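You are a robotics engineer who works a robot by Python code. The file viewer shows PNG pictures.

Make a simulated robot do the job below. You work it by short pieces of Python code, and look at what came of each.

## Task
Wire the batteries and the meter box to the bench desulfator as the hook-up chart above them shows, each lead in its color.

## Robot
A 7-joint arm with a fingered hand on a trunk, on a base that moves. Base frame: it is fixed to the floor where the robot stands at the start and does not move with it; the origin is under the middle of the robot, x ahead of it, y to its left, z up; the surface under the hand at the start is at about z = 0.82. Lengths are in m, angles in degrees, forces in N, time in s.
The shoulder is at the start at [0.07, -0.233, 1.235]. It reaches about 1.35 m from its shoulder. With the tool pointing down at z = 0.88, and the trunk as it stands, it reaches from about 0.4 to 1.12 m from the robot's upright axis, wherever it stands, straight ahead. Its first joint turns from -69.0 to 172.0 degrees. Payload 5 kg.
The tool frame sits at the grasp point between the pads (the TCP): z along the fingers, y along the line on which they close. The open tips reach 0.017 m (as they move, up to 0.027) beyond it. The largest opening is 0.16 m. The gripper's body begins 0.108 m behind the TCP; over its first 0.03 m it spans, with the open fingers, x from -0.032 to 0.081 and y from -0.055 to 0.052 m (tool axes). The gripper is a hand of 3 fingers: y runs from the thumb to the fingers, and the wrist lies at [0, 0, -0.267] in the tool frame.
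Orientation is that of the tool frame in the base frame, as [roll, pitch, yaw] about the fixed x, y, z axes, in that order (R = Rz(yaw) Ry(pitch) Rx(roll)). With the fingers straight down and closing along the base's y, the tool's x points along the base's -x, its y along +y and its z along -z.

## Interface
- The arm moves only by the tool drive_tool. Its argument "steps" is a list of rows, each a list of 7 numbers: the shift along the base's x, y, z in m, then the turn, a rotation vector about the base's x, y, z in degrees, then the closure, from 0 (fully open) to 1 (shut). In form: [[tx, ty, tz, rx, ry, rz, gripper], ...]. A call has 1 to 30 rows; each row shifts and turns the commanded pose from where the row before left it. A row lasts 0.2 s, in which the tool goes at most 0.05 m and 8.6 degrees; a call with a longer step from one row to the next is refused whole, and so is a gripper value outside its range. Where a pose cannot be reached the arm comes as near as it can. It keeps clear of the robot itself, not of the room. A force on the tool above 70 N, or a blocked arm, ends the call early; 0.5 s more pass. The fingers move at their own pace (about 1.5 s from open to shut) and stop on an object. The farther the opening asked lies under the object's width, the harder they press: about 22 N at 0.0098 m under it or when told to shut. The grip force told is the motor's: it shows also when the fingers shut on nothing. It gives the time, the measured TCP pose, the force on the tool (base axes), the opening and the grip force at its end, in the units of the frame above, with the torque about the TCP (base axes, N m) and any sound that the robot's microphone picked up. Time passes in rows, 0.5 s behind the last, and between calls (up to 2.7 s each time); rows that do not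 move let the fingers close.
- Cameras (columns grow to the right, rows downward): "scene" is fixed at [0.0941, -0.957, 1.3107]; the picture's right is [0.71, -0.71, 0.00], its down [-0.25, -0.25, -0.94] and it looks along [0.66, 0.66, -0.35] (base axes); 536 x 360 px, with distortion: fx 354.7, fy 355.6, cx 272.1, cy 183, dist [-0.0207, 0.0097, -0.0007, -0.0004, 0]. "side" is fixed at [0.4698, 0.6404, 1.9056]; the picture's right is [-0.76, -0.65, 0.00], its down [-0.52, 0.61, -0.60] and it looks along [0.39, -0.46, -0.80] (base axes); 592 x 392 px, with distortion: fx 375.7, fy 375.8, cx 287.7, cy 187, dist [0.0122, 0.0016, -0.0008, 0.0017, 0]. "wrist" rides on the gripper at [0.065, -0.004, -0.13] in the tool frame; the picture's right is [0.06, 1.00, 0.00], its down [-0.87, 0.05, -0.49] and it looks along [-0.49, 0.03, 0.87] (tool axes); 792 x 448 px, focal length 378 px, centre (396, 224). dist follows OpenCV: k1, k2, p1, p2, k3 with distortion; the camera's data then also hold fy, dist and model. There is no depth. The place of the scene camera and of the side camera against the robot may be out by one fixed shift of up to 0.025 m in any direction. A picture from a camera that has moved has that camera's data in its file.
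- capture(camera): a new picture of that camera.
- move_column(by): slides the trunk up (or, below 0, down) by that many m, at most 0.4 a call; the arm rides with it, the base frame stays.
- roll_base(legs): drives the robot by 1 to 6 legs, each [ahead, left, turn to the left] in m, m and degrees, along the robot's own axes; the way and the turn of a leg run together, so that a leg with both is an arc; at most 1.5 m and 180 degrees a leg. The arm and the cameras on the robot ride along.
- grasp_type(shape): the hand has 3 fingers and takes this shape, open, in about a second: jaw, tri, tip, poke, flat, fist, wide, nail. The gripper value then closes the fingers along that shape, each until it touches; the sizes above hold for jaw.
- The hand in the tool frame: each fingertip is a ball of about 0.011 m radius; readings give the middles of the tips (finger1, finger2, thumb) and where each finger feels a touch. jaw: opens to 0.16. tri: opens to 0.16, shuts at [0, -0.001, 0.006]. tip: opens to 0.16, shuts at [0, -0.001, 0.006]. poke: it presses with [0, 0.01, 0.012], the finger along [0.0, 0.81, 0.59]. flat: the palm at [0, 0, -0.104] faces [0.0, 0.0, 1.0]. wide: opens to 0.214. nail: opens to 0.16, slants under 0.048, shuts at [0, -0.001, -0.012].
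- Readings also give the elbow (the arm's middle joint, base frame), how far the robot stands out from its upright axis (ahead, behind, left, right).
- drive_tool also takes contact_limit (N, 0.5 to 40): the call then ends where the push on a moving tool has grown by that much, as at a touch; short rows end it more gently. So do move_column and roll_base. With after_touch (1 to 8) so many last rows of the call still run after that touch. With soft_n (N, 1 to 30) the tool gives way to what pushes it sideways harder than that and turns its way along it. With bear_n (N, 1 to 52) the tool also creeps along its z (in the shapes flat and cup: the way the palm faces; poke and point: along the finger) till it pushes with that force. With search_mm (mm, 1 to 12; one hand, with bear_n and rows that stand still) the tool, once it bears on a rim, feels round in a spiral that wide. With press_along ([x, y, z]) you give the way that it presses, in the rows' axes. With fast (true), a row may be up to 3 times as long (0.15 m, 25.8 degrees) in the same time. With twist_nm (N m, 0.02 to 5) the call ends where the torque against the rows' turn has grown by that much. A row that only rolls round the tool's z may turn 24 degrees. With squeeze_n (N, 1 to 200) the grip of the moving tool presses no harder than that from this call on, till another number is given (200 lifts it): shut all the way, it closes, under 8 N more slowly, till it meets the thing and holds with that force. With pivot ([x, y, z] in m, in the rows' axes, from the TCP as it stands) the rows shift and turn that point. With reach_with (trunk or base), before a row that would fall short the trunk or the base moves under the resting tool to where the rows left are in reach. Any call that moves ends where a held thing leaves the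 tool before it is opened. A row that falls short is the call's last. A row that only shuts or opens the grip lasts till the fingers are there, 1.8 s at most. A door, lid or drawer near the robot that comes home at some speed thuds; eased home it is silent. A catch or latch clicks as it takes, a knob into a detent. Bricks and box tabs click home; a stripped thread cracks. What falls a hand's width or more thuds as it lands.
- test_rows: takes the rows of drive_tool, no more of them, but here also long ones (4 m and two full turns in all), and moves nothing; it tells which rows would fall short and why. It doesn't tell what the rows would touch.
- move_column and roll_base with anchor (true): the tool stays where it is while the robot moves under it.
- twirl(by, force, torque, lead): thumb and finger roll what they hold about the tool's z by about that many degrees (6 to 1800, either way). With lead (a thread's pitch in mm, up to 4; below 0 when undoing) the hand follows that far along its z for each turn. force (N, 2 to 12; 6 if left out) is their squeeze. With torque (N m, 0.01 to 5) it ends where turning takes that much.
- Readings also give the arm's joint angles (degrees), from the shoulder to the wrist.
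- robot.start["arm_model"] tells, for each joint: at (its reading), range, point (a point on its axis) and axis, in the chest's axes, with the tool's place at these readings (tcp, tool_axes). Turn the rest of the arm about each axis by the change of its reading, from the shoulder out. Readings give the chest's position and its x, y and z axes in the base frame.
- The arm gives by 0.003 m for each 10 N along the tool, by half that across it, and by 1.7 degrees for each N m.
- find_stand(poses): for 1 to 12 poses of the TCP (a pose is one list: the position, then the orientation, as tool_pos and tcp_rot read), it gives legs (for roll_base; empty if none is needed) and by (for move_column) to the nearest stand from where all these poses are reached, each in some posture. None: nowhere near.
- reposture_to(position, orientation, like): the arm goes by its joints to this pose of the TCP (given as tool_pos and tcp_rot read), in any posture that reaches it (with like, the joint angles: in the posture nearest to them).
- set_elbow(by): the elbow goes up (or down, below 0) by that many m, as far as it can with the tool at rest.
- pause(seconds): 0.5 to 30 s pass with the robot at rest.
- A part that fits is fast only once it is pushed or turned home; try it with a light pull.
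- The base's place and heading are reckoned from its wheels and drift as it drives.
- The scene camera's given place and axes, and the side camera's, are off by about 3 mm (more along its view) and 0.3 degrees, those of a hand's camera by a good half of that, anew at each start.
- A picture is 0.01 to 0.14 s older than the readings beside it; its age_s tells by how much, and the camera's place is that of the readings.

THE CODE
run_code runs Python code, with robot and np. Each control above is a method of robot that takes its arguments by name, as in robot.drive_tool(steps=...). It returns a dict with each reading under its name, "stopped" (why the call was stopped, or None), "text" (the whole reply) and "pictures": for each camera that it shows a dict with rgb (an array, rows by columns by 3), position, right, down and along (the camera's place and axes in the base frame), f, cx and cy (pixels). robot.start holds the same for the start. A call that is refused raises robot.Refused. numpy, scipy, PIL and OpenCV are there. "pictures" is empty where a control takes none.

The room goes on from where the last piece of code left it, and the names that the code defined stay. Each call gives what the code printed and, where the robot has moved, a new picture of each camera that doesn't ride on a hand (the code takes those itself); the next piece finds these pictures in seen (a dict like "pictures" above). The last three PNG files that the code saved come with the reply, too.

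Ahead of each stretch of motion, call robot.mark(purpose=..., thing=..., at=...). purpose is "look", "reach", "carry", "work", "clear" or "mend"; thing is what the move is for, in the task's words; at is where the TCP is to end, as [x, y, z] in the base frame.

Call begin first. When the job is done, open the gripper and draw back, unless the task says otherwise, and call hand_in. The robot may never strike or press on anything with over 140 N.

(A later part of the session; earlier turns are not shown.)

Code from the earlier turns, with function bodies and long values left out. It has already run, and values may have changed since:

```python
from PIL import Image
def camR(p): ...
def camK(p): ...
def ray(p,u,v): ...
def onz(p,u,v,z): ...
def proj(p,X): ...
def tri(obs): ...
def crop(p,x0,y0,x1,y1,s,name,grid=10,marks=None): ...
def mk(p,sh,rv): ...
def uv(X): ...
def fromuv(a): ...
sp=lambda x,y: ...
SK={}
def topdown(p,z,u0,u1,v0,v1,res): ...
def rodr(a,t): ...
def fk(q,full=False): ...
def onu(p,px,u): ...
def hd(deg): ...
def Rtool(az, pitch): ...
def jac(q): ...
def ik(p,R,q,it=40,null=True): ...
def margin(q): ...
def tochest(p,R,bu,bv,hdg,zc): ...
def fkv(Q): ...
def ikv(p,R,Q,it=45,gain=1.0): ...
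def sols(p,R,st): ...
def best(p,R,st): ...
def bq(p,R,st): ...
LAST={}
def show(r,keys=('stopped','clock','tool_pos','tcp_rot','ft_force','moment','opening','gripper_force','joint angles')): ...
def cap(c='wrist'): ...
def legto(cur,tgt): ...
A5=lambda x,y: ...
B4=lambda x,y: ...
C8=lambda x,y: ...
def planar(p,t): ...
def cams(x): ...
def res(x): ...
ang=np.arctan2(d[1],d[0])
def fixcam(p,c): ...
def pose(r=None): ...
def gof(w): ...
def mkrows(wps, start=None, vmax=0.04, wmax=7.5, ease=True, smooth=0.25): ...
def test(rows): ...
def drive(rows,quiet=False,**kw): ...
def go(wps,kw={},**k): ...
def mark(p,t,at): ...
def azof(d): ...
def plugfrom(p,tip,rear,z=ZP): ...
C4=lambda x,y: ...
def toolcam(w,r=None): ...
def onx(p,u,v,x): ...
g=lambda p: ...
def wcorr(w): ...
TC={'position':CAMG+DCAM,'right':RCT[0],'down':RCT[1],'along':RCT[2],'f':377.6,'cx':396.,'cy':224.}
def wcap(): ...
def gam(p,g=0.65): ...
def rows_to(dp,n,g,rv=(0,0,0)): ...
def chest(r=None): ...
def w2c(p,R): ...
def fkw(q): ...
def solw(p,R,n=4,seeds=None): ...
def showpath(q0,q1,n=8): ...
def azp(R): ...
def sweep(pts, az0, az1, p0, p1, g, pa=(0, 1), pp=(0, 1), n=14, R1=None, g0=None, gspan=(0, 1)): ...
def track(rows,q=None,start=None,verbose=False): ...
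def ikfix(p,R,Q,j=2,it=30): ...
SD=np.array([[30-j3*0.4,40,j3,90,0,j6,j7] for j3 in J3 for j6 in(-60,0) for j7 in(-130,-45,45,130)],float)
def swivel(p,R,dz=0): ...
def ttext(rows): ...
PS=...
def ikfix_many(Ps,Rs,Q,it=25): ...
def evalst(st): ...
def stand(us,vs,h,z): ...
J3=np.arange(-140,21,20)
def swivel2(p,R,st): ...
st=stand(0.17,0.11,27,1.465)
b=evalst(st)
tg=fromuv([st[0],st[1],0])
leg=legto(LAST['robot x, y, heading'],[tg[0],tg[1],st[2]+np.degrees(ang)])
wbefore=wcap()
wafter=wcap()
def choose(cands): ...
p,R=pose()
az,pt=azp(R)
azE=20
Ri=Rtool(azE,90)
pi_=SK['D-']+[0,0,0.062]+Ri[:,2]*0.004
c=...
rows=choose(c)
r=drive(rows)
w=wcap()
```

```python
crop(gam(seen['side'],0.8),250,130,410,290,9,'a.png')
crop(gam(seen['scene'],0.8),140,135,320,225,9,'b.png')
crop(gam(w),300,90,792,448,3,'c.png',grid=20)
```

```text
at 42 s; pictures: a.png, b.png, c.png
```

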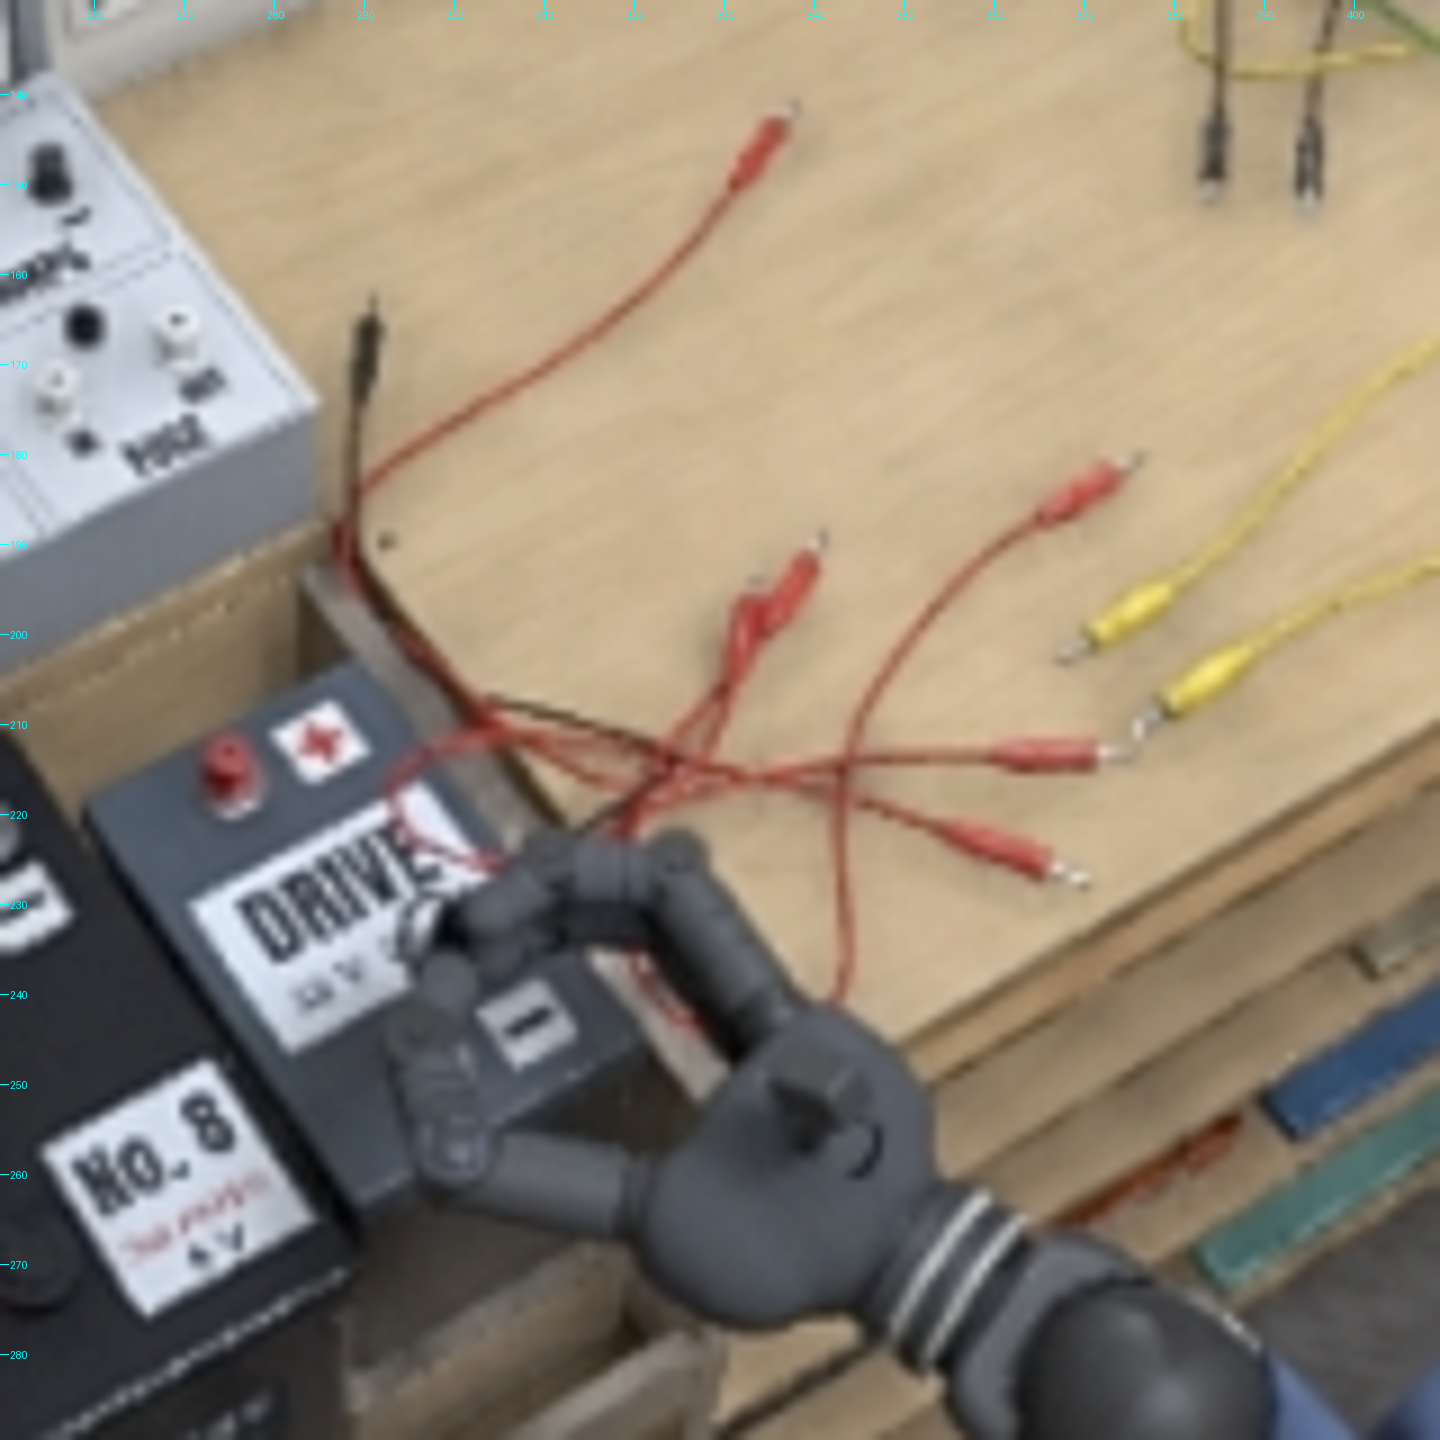

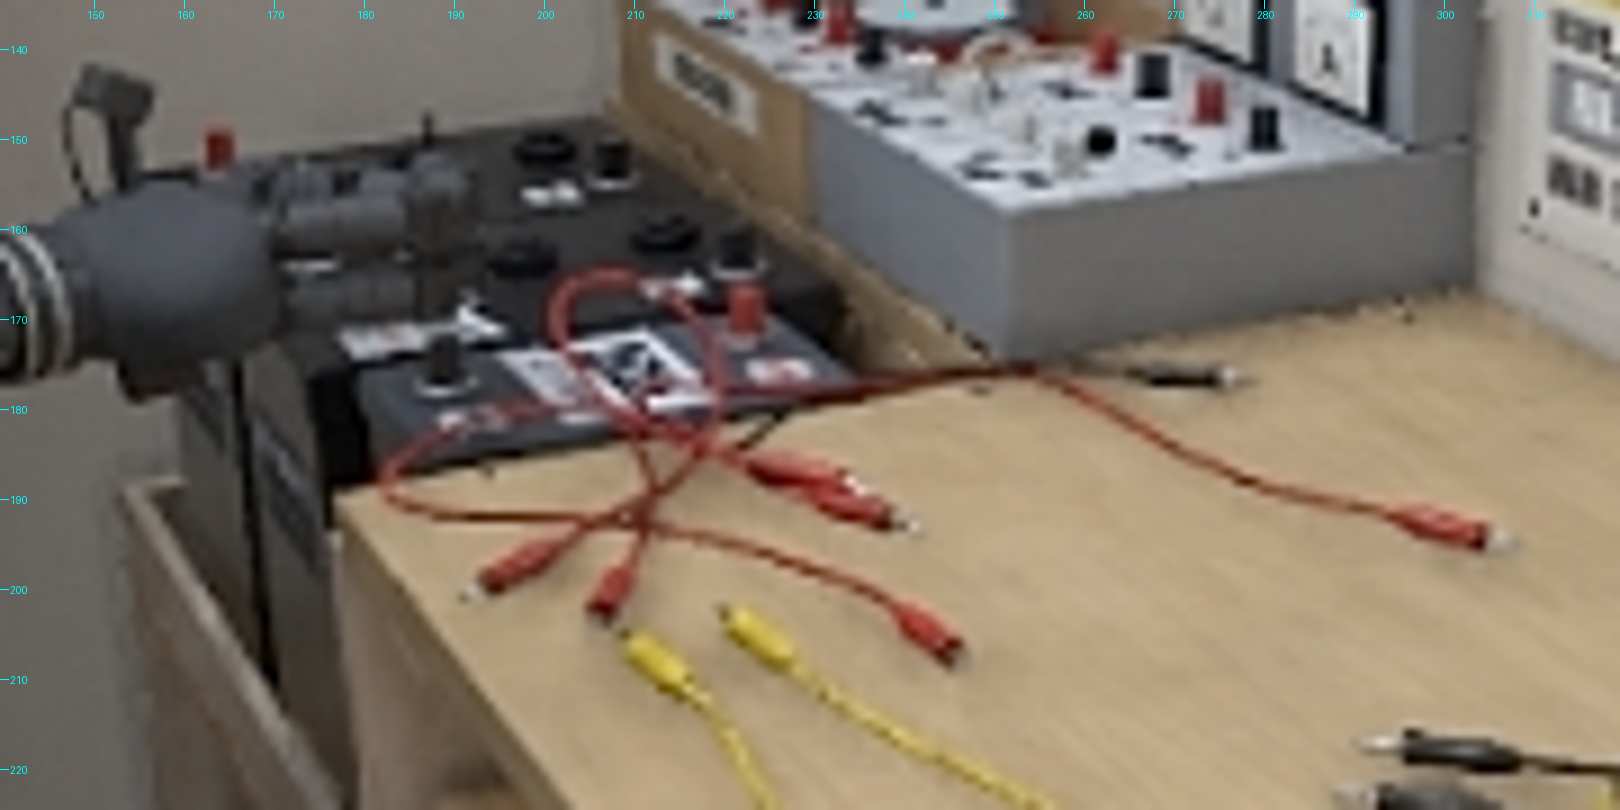

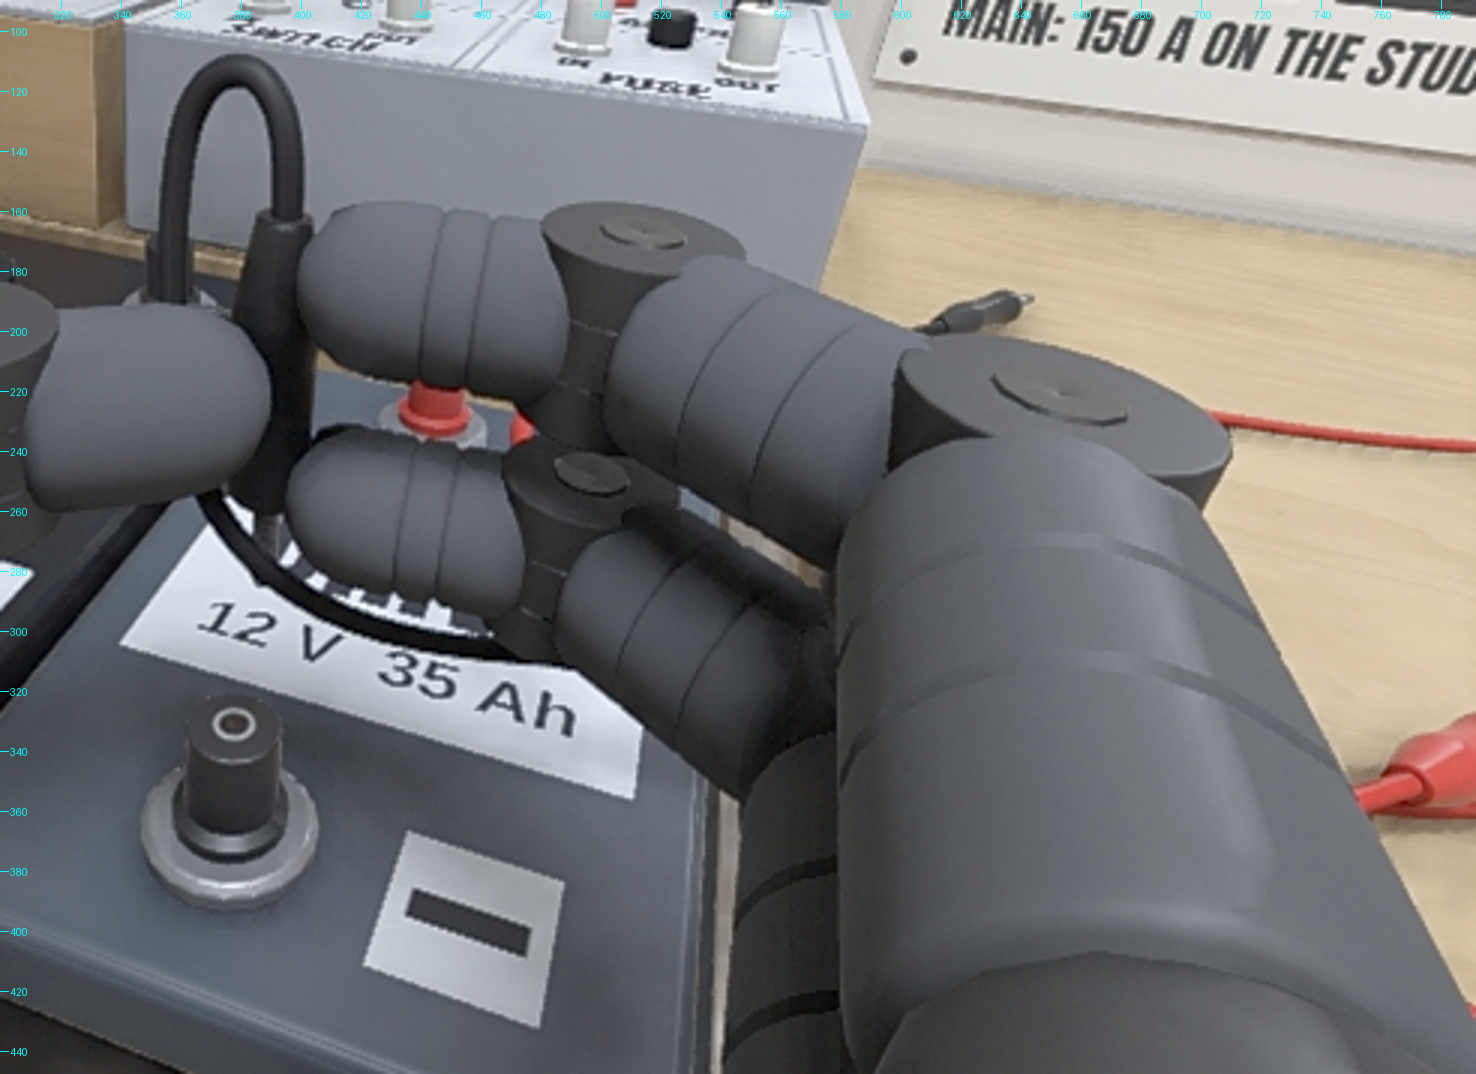

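```python
ws=[cap() for _ in range(6)]
wm=dict(w);wm['rgb']=np.mean([x['rgb'].astype(float) for x in ws],0)
crop(gam(wm,0.45),350,235,450,345,11,'a.png',grid=10)
sm=dict(seen['side']);sm['rgb']=np.mean([cap('side')['rgb'].astype(float) for _ in range(6)],0)
crop(gam(sm,0.7),275,195,345,255,18,'b.png')
```

```text
at 42 s; pictures: a.png, b.png
```

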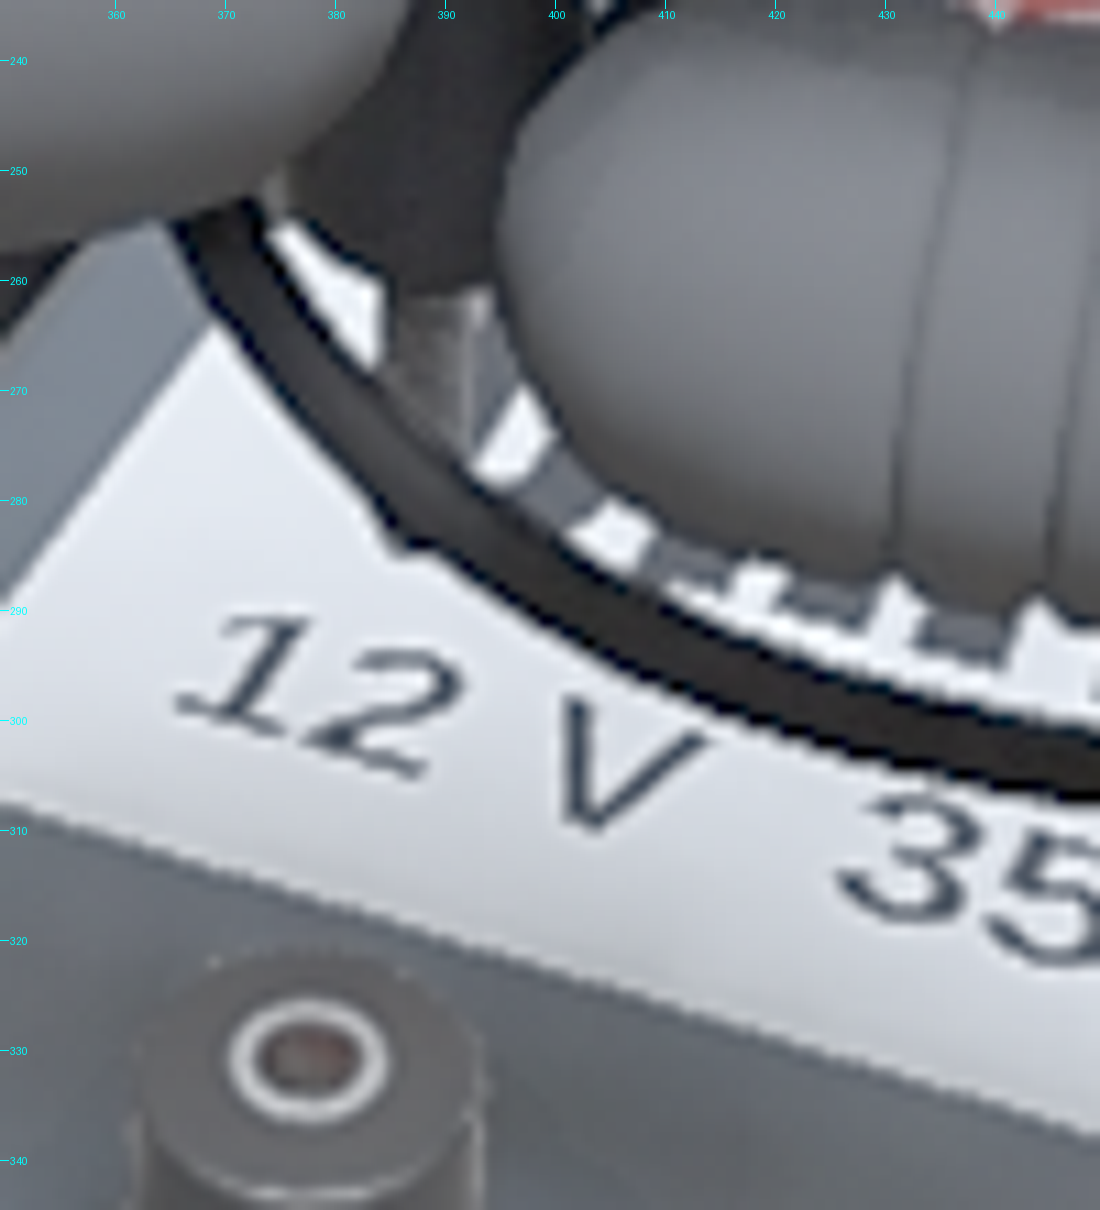

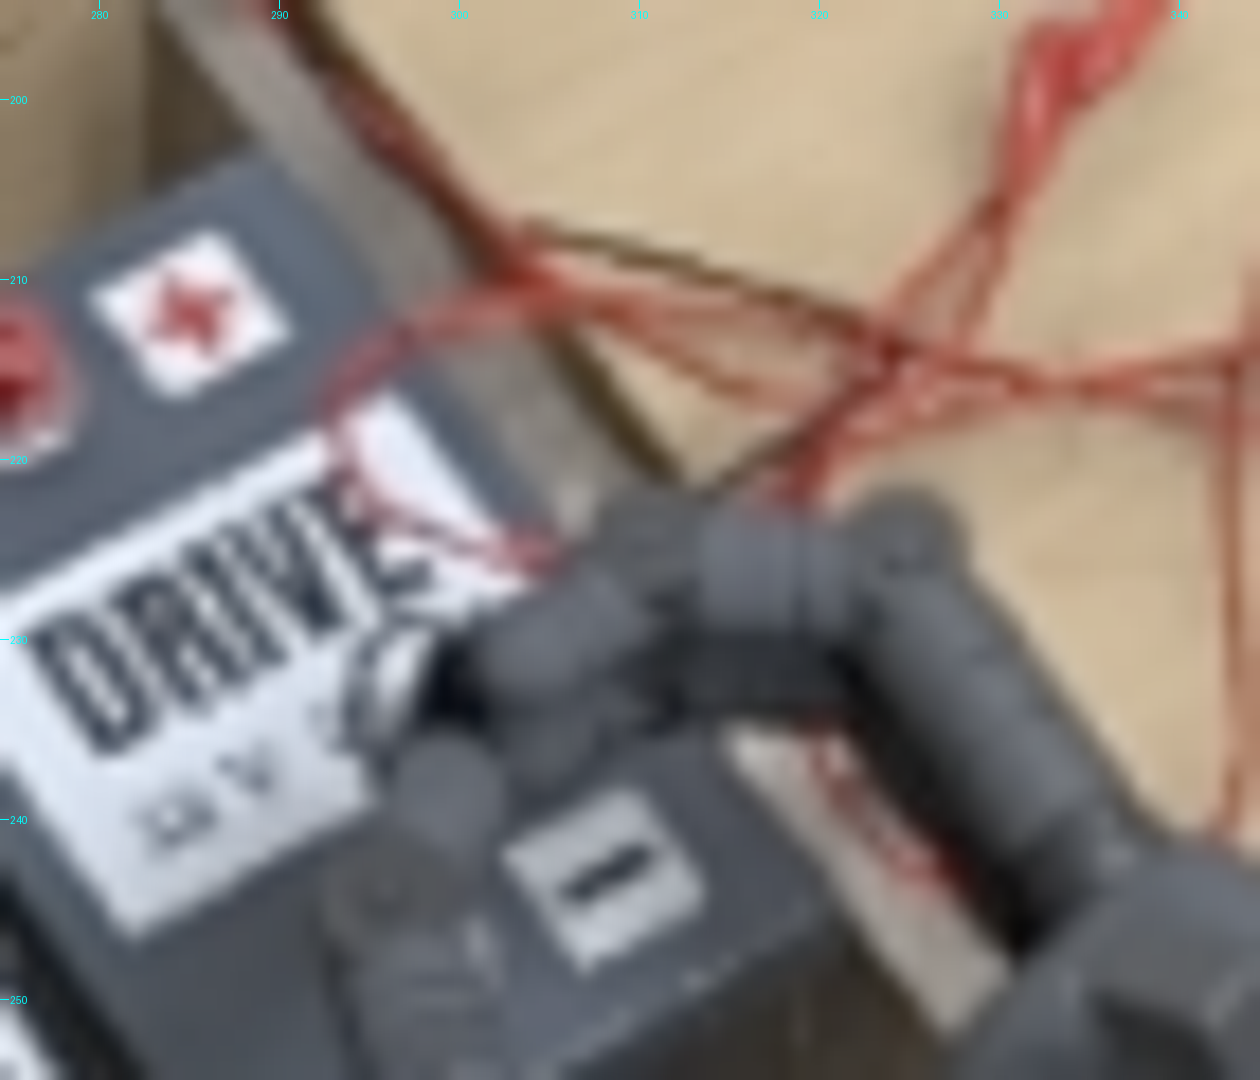

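```python
p,R=pose()
t1=p+[0,0,0.035]+hd(-50)*0.015
mark('mend','black lead',t1)
r=go([(t1,Rtool(20,105),1.0)])
w=wcap();crop(gam(w,0.55),250,60,600,400,3,'a.png',grid=20)
crop(gam(cap('side'),0.8),250,130,410,290,6,'b.png')
```

```text
stopped: None | clock: 43.4 | tool_pos: [0.8046, 0.1634, 0.9407] | tcp_rot: [0.1, -75.0, -178.1] | ft_force: [-0.1, -0.1, 0.0] | moment: [0.05, -0.02, -0.03] | opening: 0.0018 | gripper_force: 14.5 | joint angles: [0.8, 32.2, -56.7, 105.2, 68.6, 3.1, 107.8]
   * touch: [[0.0094, 0.0042, -0.0024], [-0.0138, 0.0049, -0.0025], [-0.0033, -0.0054, -0.0037]]
   * joints allow a turn about the tool's z of: [70.0, -280.0]
at 43 s; pictures: scene, side, a.png, b.png
```

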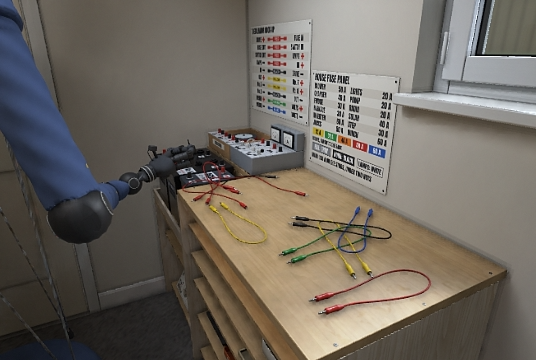

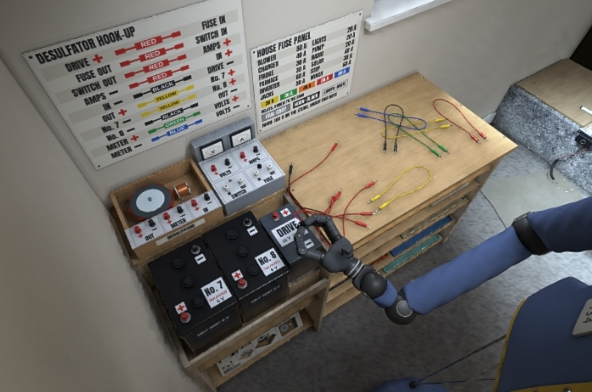

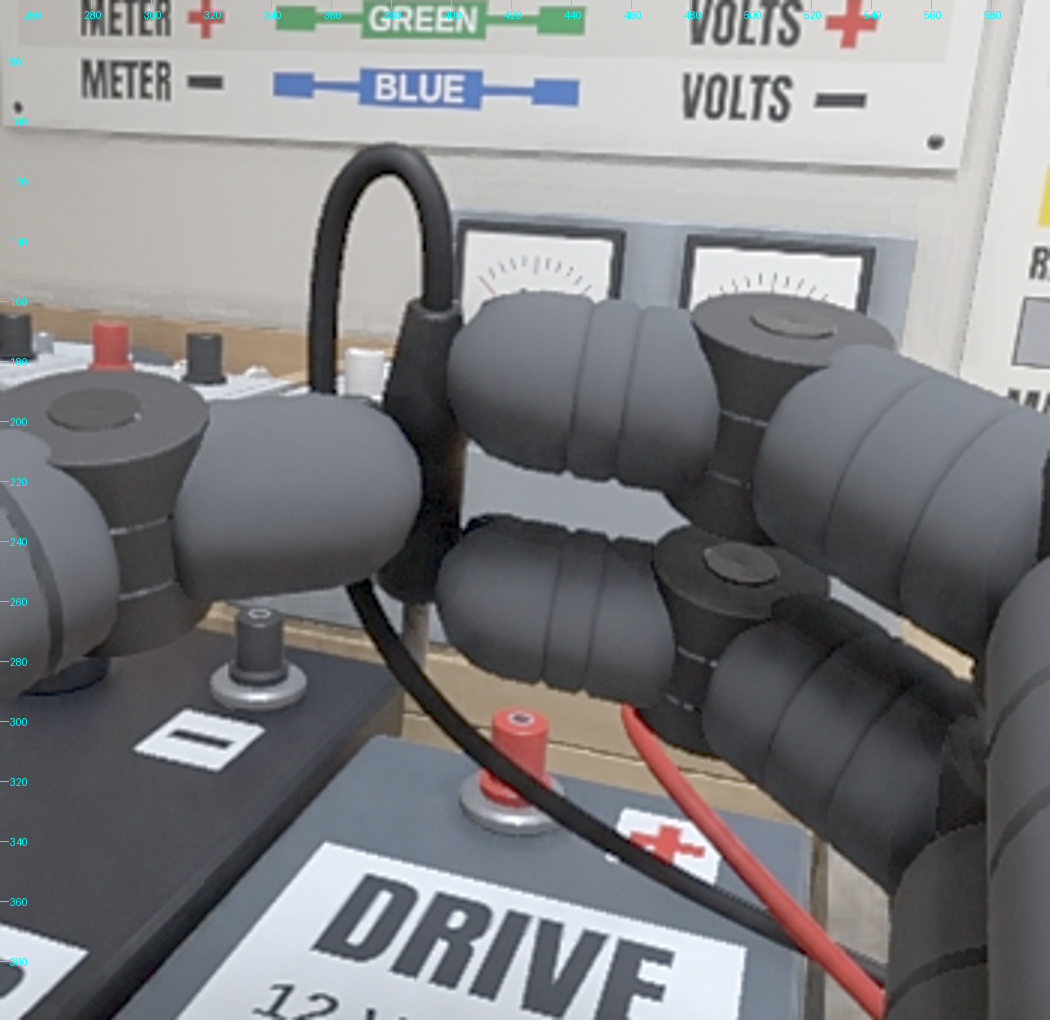

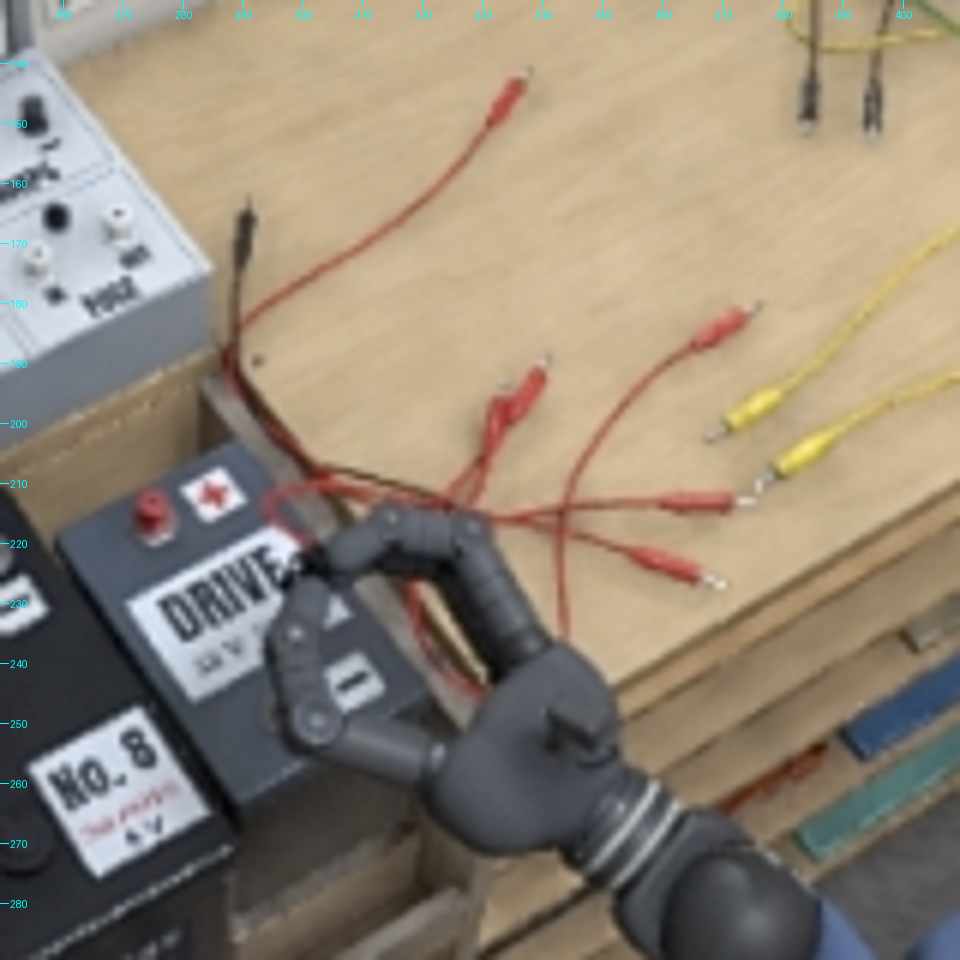

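```python
p,R=pose()
Ri=Rtool(20,90);pi_=SK['D-']+[0,0,0.056]+Ri[:,2]*0.003-Ri[:,1]*0.001
mark('mend','black lead',pi_)
r=go([(p+[0,0,0.018]+hd(175)*0.025,Rtool(20,105),1.0),(pi_+[0,0,0.025]+hd(170)*0.02,Rtool(20,97),1.0),(pi_,Ri,1.0)],vmax=0.02)
w=wcap();crop(gam(w,0.55),280,90,520,370,5,'a.png',grid=10,marks=[proj(w,SK['D-'])])
crop(gam(cap('side'),0.8),250,130,410,290,6,'b.png')
```

```text
stopped: None | clock: 45.4 | tool_pos: [0.7987, 0.1806, 0.9017] | tcp_rot: [-56.5, -89.9, -121.3] | ft_force: [0.5, 1.0, -0.4] | moment: [-0.02, -0.01, 0.02] | opening: 0.0018 | gripper_force: 14.3 | joint angles: [-0.4, 32.2, -56.1, 110.0, 64.6, -12.1, 104.0]
   * touch: [[0.0092, 0.0035, -0.0015], [-0.0138, 0.005, -0.0043], [-0.0038, -0.0048, -0.0049]]
   * joints allow a turn about the tool's z of: [70.0, -280.0]
at 45 s; pictures: scene, side, a.png, b.png
```

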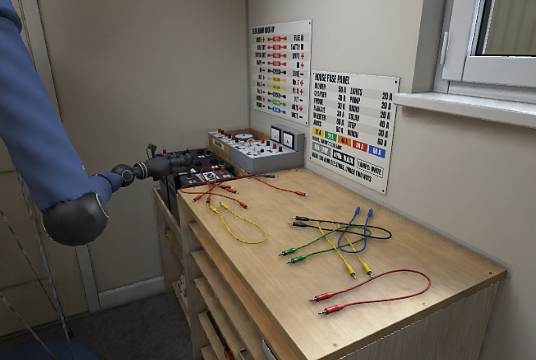

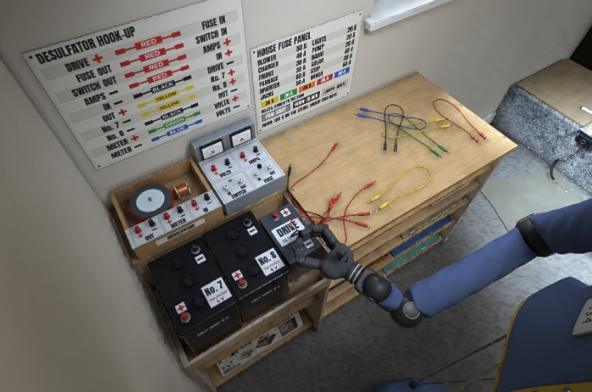

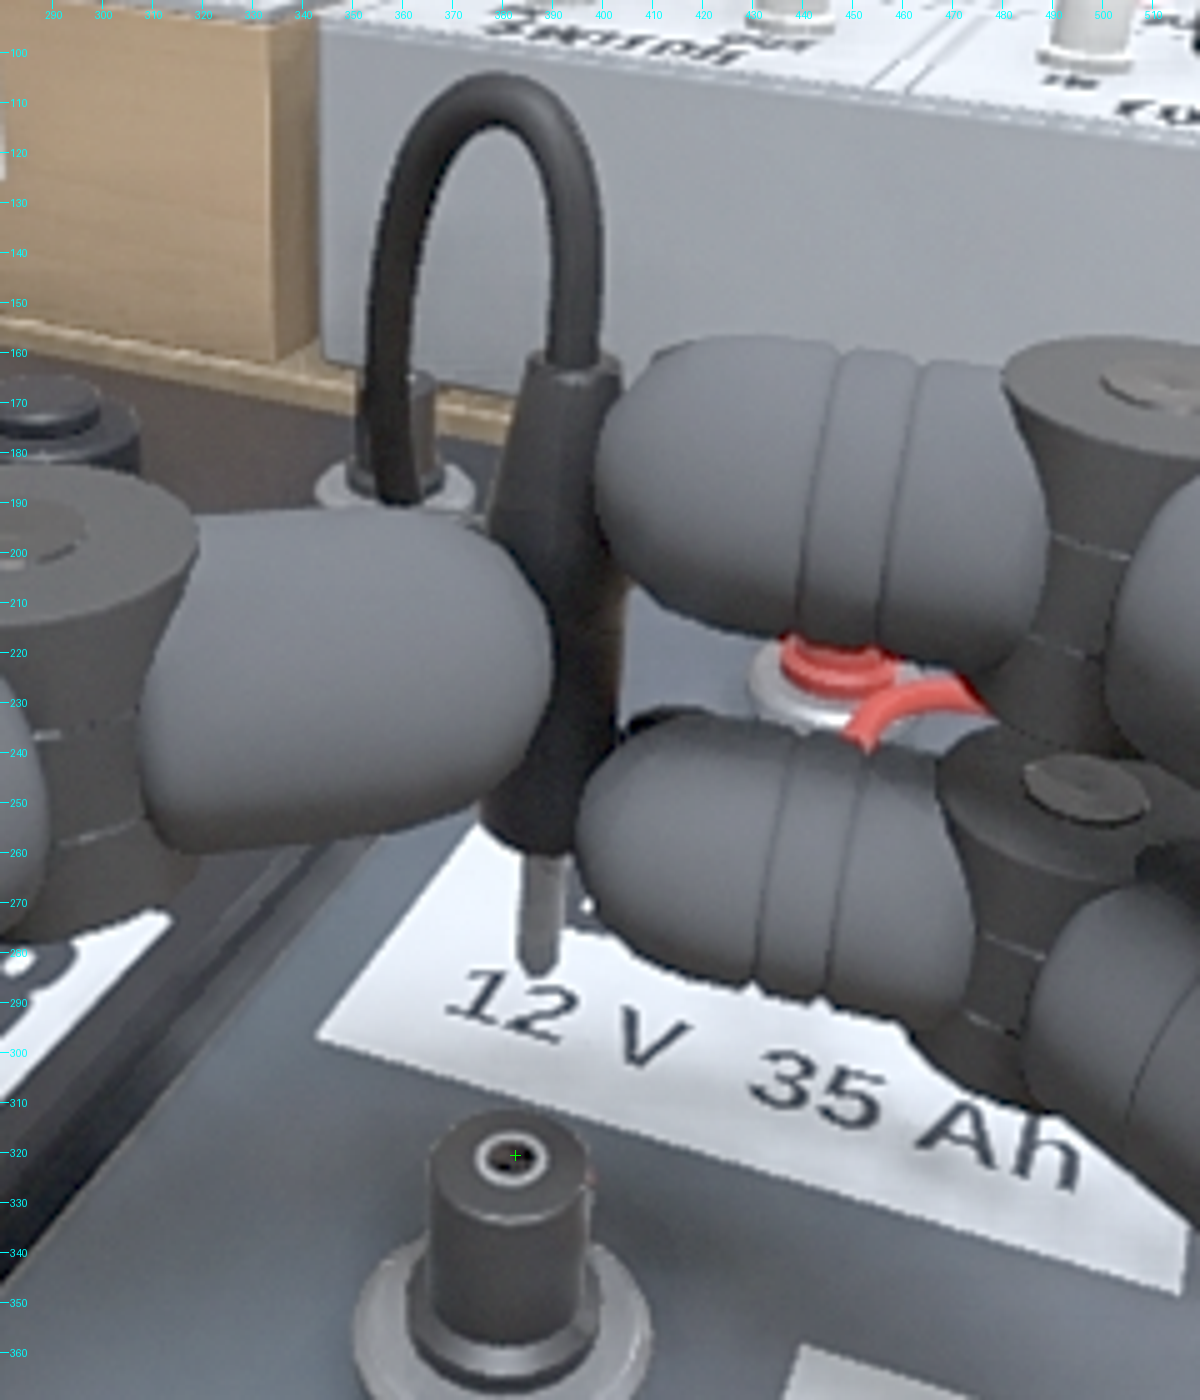

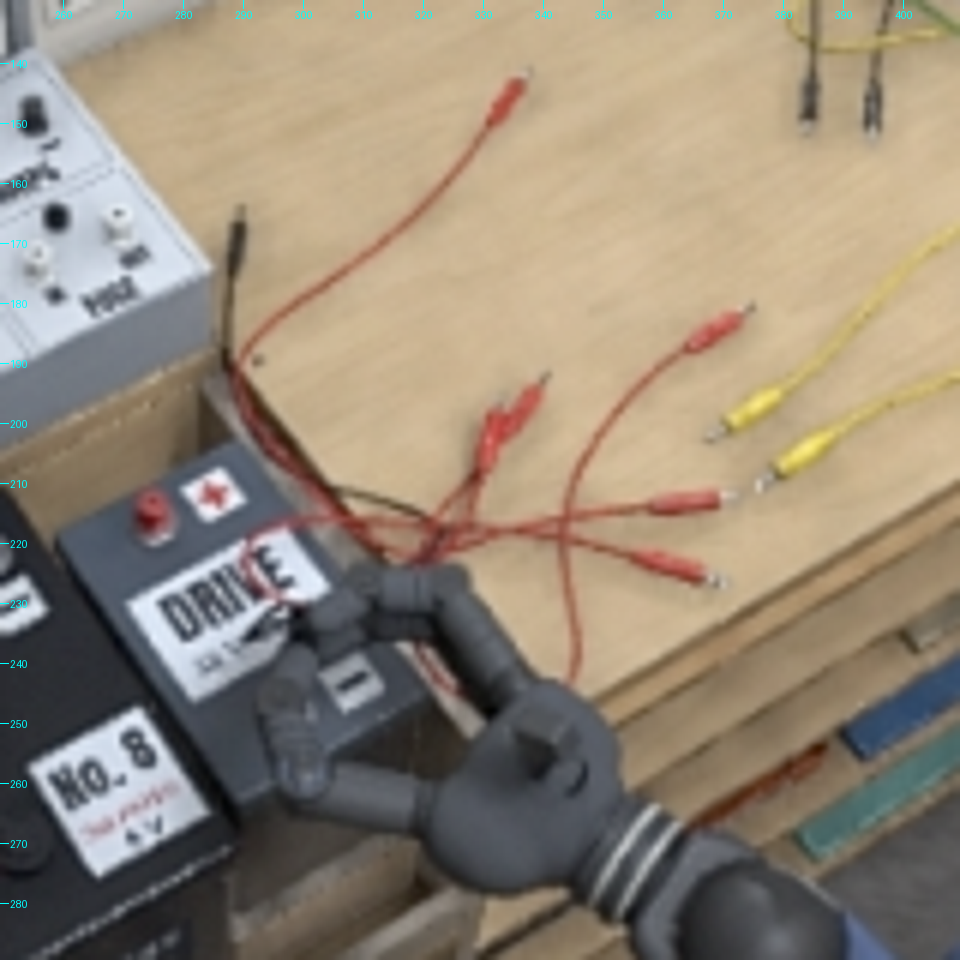

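```python
def tipin(u,v,zt=-0.004):
    o,r=ray(TC,u,v);return o+r*(zt-o[2])/r[2]
tp=tipin(386.6,284.7);print('tip tool',tp,'rear',tipin(393.7,162,-0.0055))
so=onz(w,381.3,321,SK['D-'][2]);print(so,SK['D-'],'post dia',32*((so-w['position'])@w['along'])/377.6)
wD=w
tipw=w['p']+w['R']@tp;dp=so+[0,0,0.002]-tipw;print(dp)
mark('work','black lead',w['p']+dp-[0,0,0.016])
r=drive(rows_to(dp,3,1.0))
w=wcap();crop(gam(w,0.55),340,240,440,340,10,'a.png',grid=10,marks=[proj(w,so),proj(TC,tp)]);print(w['p']+w['R']@tp-so)
```

```text
tip tool [-0.0344 -0.0011 -0.004 ] rear [ 0.0209 -0.0014 -0.0055]
[0.7946 0.1789 0.8448] [0.7948 0.1784 0.8448] post dia 0.014401078702849589
[-0.0003  0.0014 -0.0185]
stopped: None | clock: 46.6 | tool_pos: [0.7979, 0.1815, 0.8816] | tcp_rot: [-58.6, -89.7, -119.3] | ft_force: [0.3, 0.8, 0.8] | moment: [-0.01, -0.02, 0.02] | opening: 0.0018 | gripper_force: 14.7 | joint angles: [-0.7, 31.4, -56.1, 107.7, 64.2, -10.7, 105.5]
   * touch: [[0.0088, 0.0041, -0.0022], [-0.014, 0.0059, -0.0045], [-0.0029, -0.0041, -0.0037]]
   * joints allow a turn about the tool's z of: [70.0, -280.0]
[-0.0023  0.001   0.0011]
at 47 s; pictures: scene, side, a.png
```

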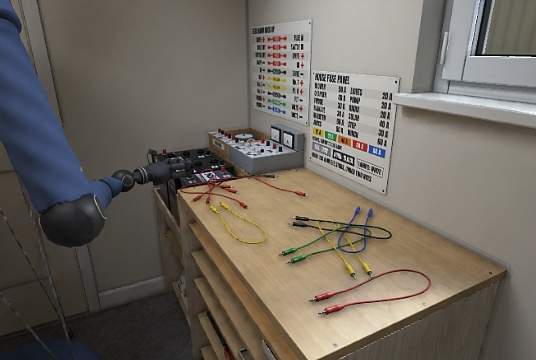

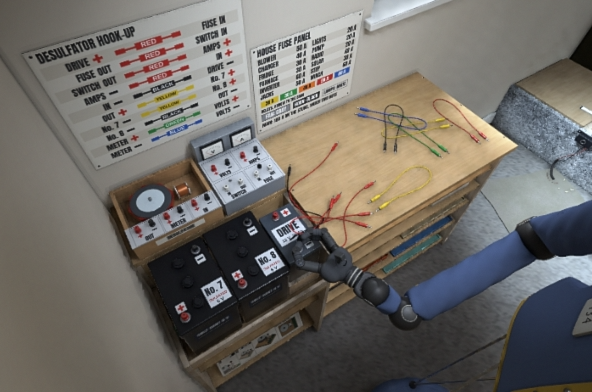

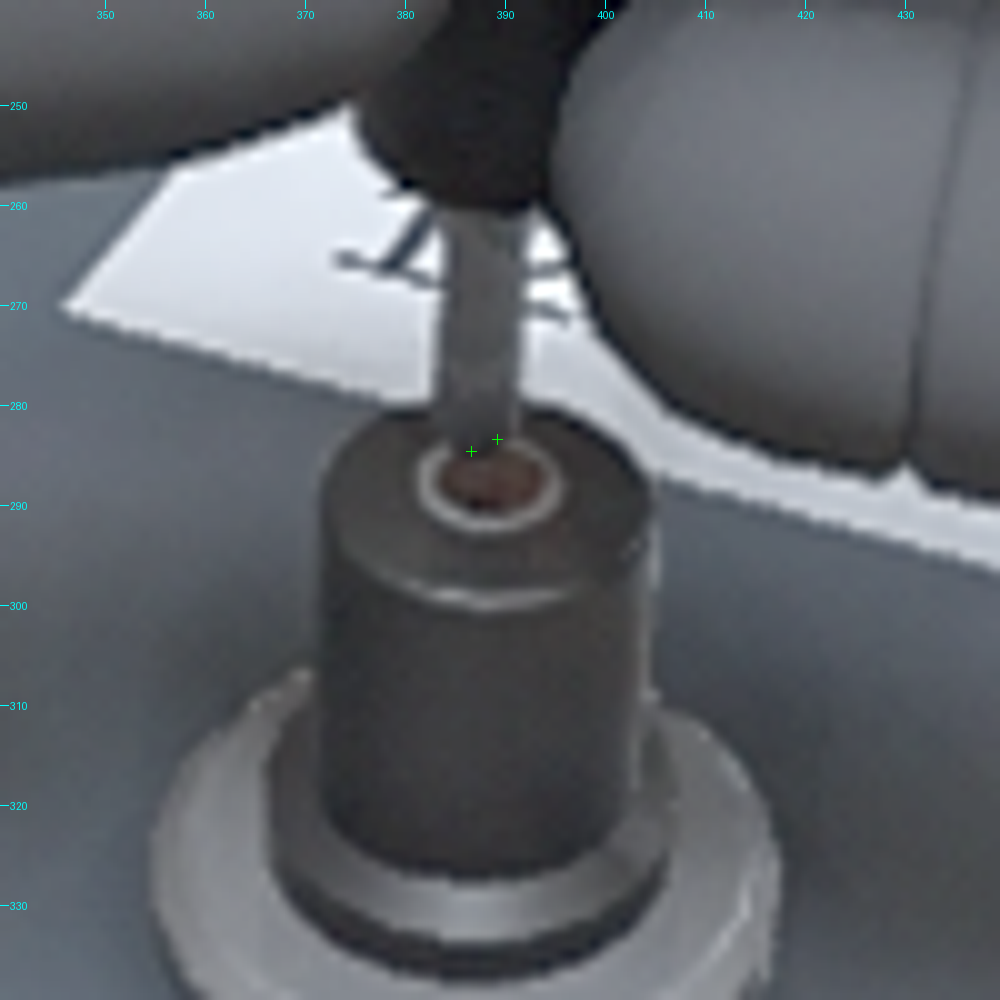

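```python
R=pose()[1]
mark('work','black lead',pose()[0]-[0,0,0.016])
rows=rows_to(R[:,1]*0.0006+[0,0,-0.001],1,1.0)+rows_to([0,0,-0.018],9,1.0)
r=drive(rows,contact_limit=10)
w=wcap();crop(gam(w,0.55),320,140,460,340,6,'a.png',grid=10)
```

```text
stopped: stopped in row 10: the force on the tool changed by as much as was asked; the commanded pose now lies on the row's line, as far along as the tool got | clock: 49.4 | tool_pos: [0.7977, 0.1811, 0.8653] | tcp_rot: [-99.2, -89.8, -78.5] | ft_force: [0.3, -0.2, -4.8] | moment: [-0.05, 0.04, -0.01] | opening: 0.0011 | gripper_force: 14.0 | joint angles: [-1.0, 31.0, -55.9, 105.9, 63.7, -9.8, 106.6]
   * touch: [[0.0092, 0.0042, -0.0017], [-0.0145, 0.0039, -0.0041], [-0.0012, -0.005, -0.0037]]
   * joints allow a turn about the tool's z of: [70.0, -280.0]
   * stopped in row 10: the force on the tool changed by as much as was asked; the commanded pose now lies on the row's line, as far along as the tool got
at 49 s; pictures: scene, side, a.png
```

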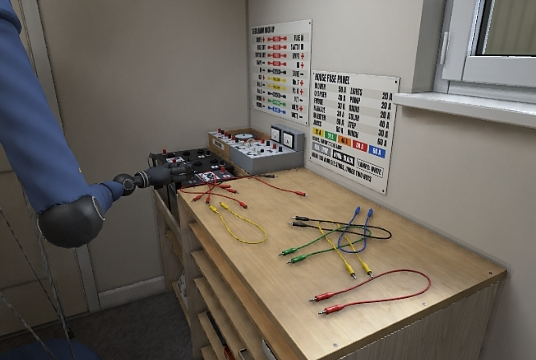

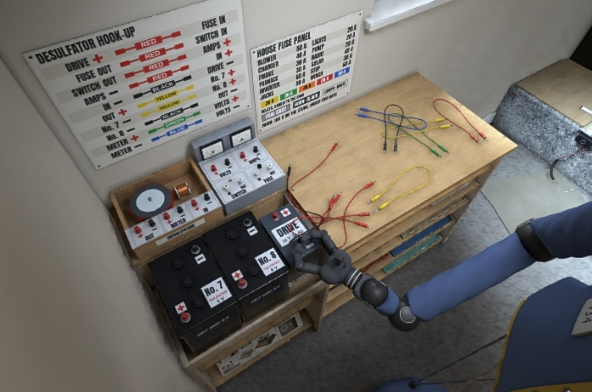

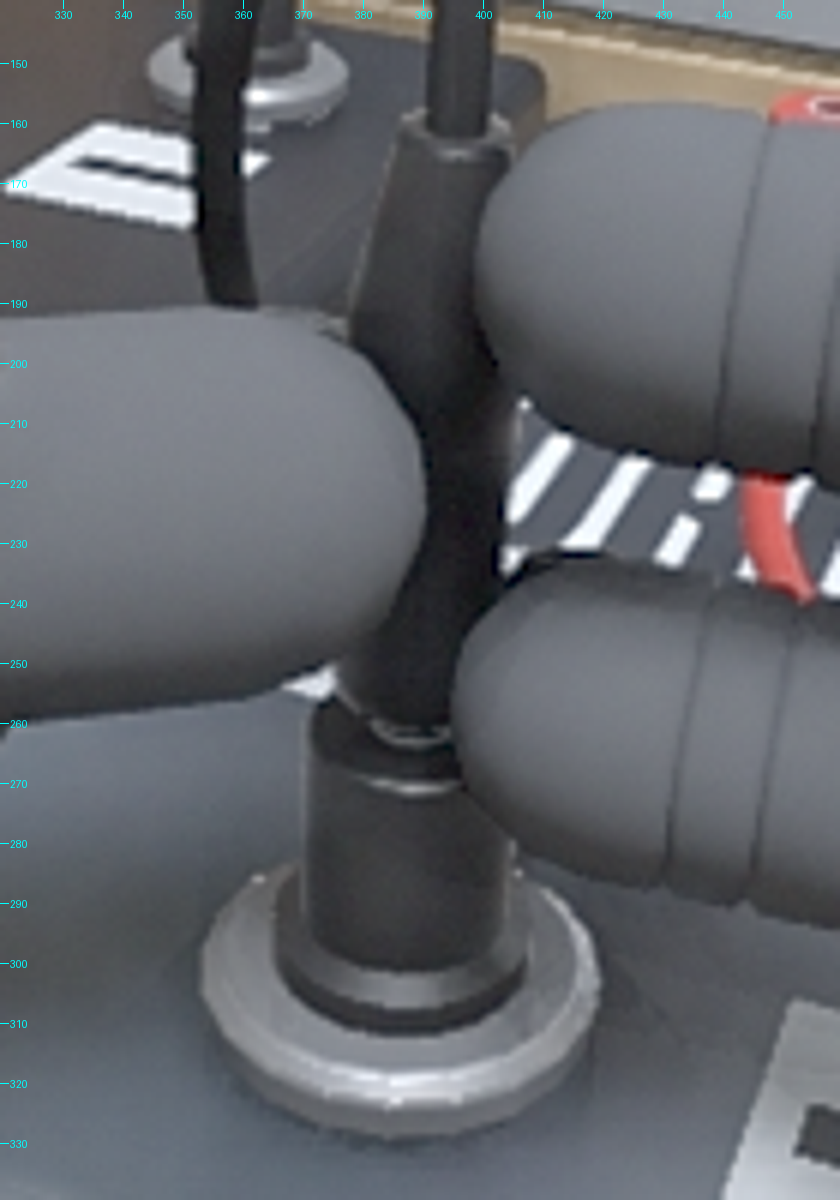

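```python
wE=w
r=drive(rows_to([0,0,-0.006],6,1.0),contact_limit=20)
w=wcap();crop(gam(w,0.55),320,140,460,340,6,'a.png',grid=10)
```

```text
stopped: None | clock: 50.8 | tool_pos: [0.7976, 0.1818, 0.8651] | tcp_rot: [-41.4, -89.6, -136.4] | ft_force: [-0.8, 0.5, 11.0] | moment: [-0.01, 0.09, 0.02] | opening: 0.001 | gripper_force: 14.2 | joint angles: [-1.0, 30.8, -55.8, 105.4, 63.7, -9.3, 107.0]
   * touch: [[0.0099, 0.0053, -0.0022], [-0.0162, 0.0051, -0.0031], [-0.0019, -0.0052, -0.0041]]
   * joints allow a turn about the tool's z of: [70.0, -280.0]
at 51 s; pictures: scene, side, a.png
```

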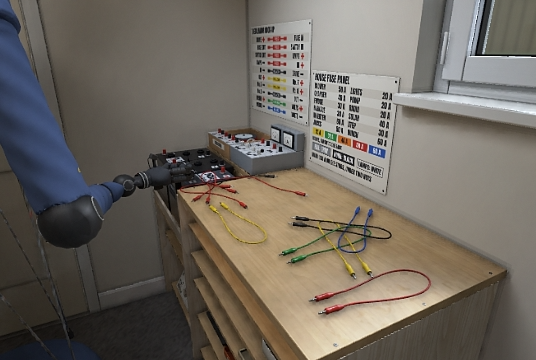

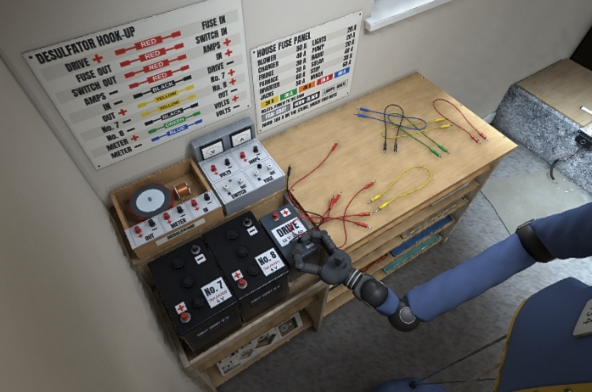

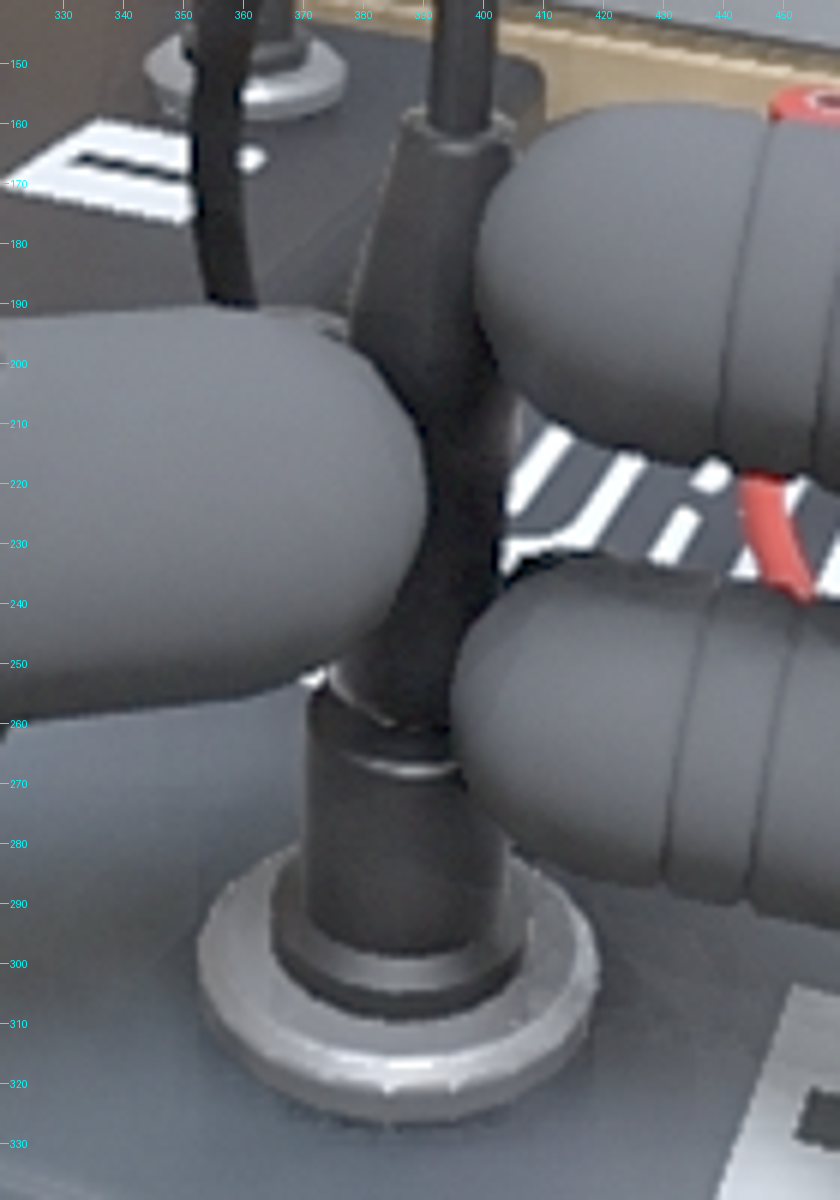

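```python
wF=w
r=drive(rows_to([0,0,-0.003],3,1.0),squeeze_n=18)
w=wcap()
im=np.hstack([gam(x,0.5)['rgb'][150:335,345:435] for x in (wE,wF,w)])
Image.fromarray(im).resize((im.shape[1]*6,im.shape[0]*6),Image.BICUBIC).save('a.png')
```

```text
stopped: None | clock: 51.4 | tool_pos: [0.7976, 0.1819, 0.865] | tcp_rot: [-5.6, -89.8, -172.3] | ft_force: [-0.8, -1.0, 18.6] | moment: [-0.06, 0.03, 0.0] | opening: 0.0004 | gripper_force: 17.2 | joint angles: [-1.0, 30.8, -55.7, 105.4, 63.6, -9.4, 106.8]
   * touch: [[0.0101, 0.0035, -0.0009], [-0.0177, 0.0044, -0.0022], [-0.0027, -0.0053, -0.0038]]
   * joints allow a turn about the tool's z of: [70.0, -280.0]
at 51 s; pictures: scene, side, a.png
```

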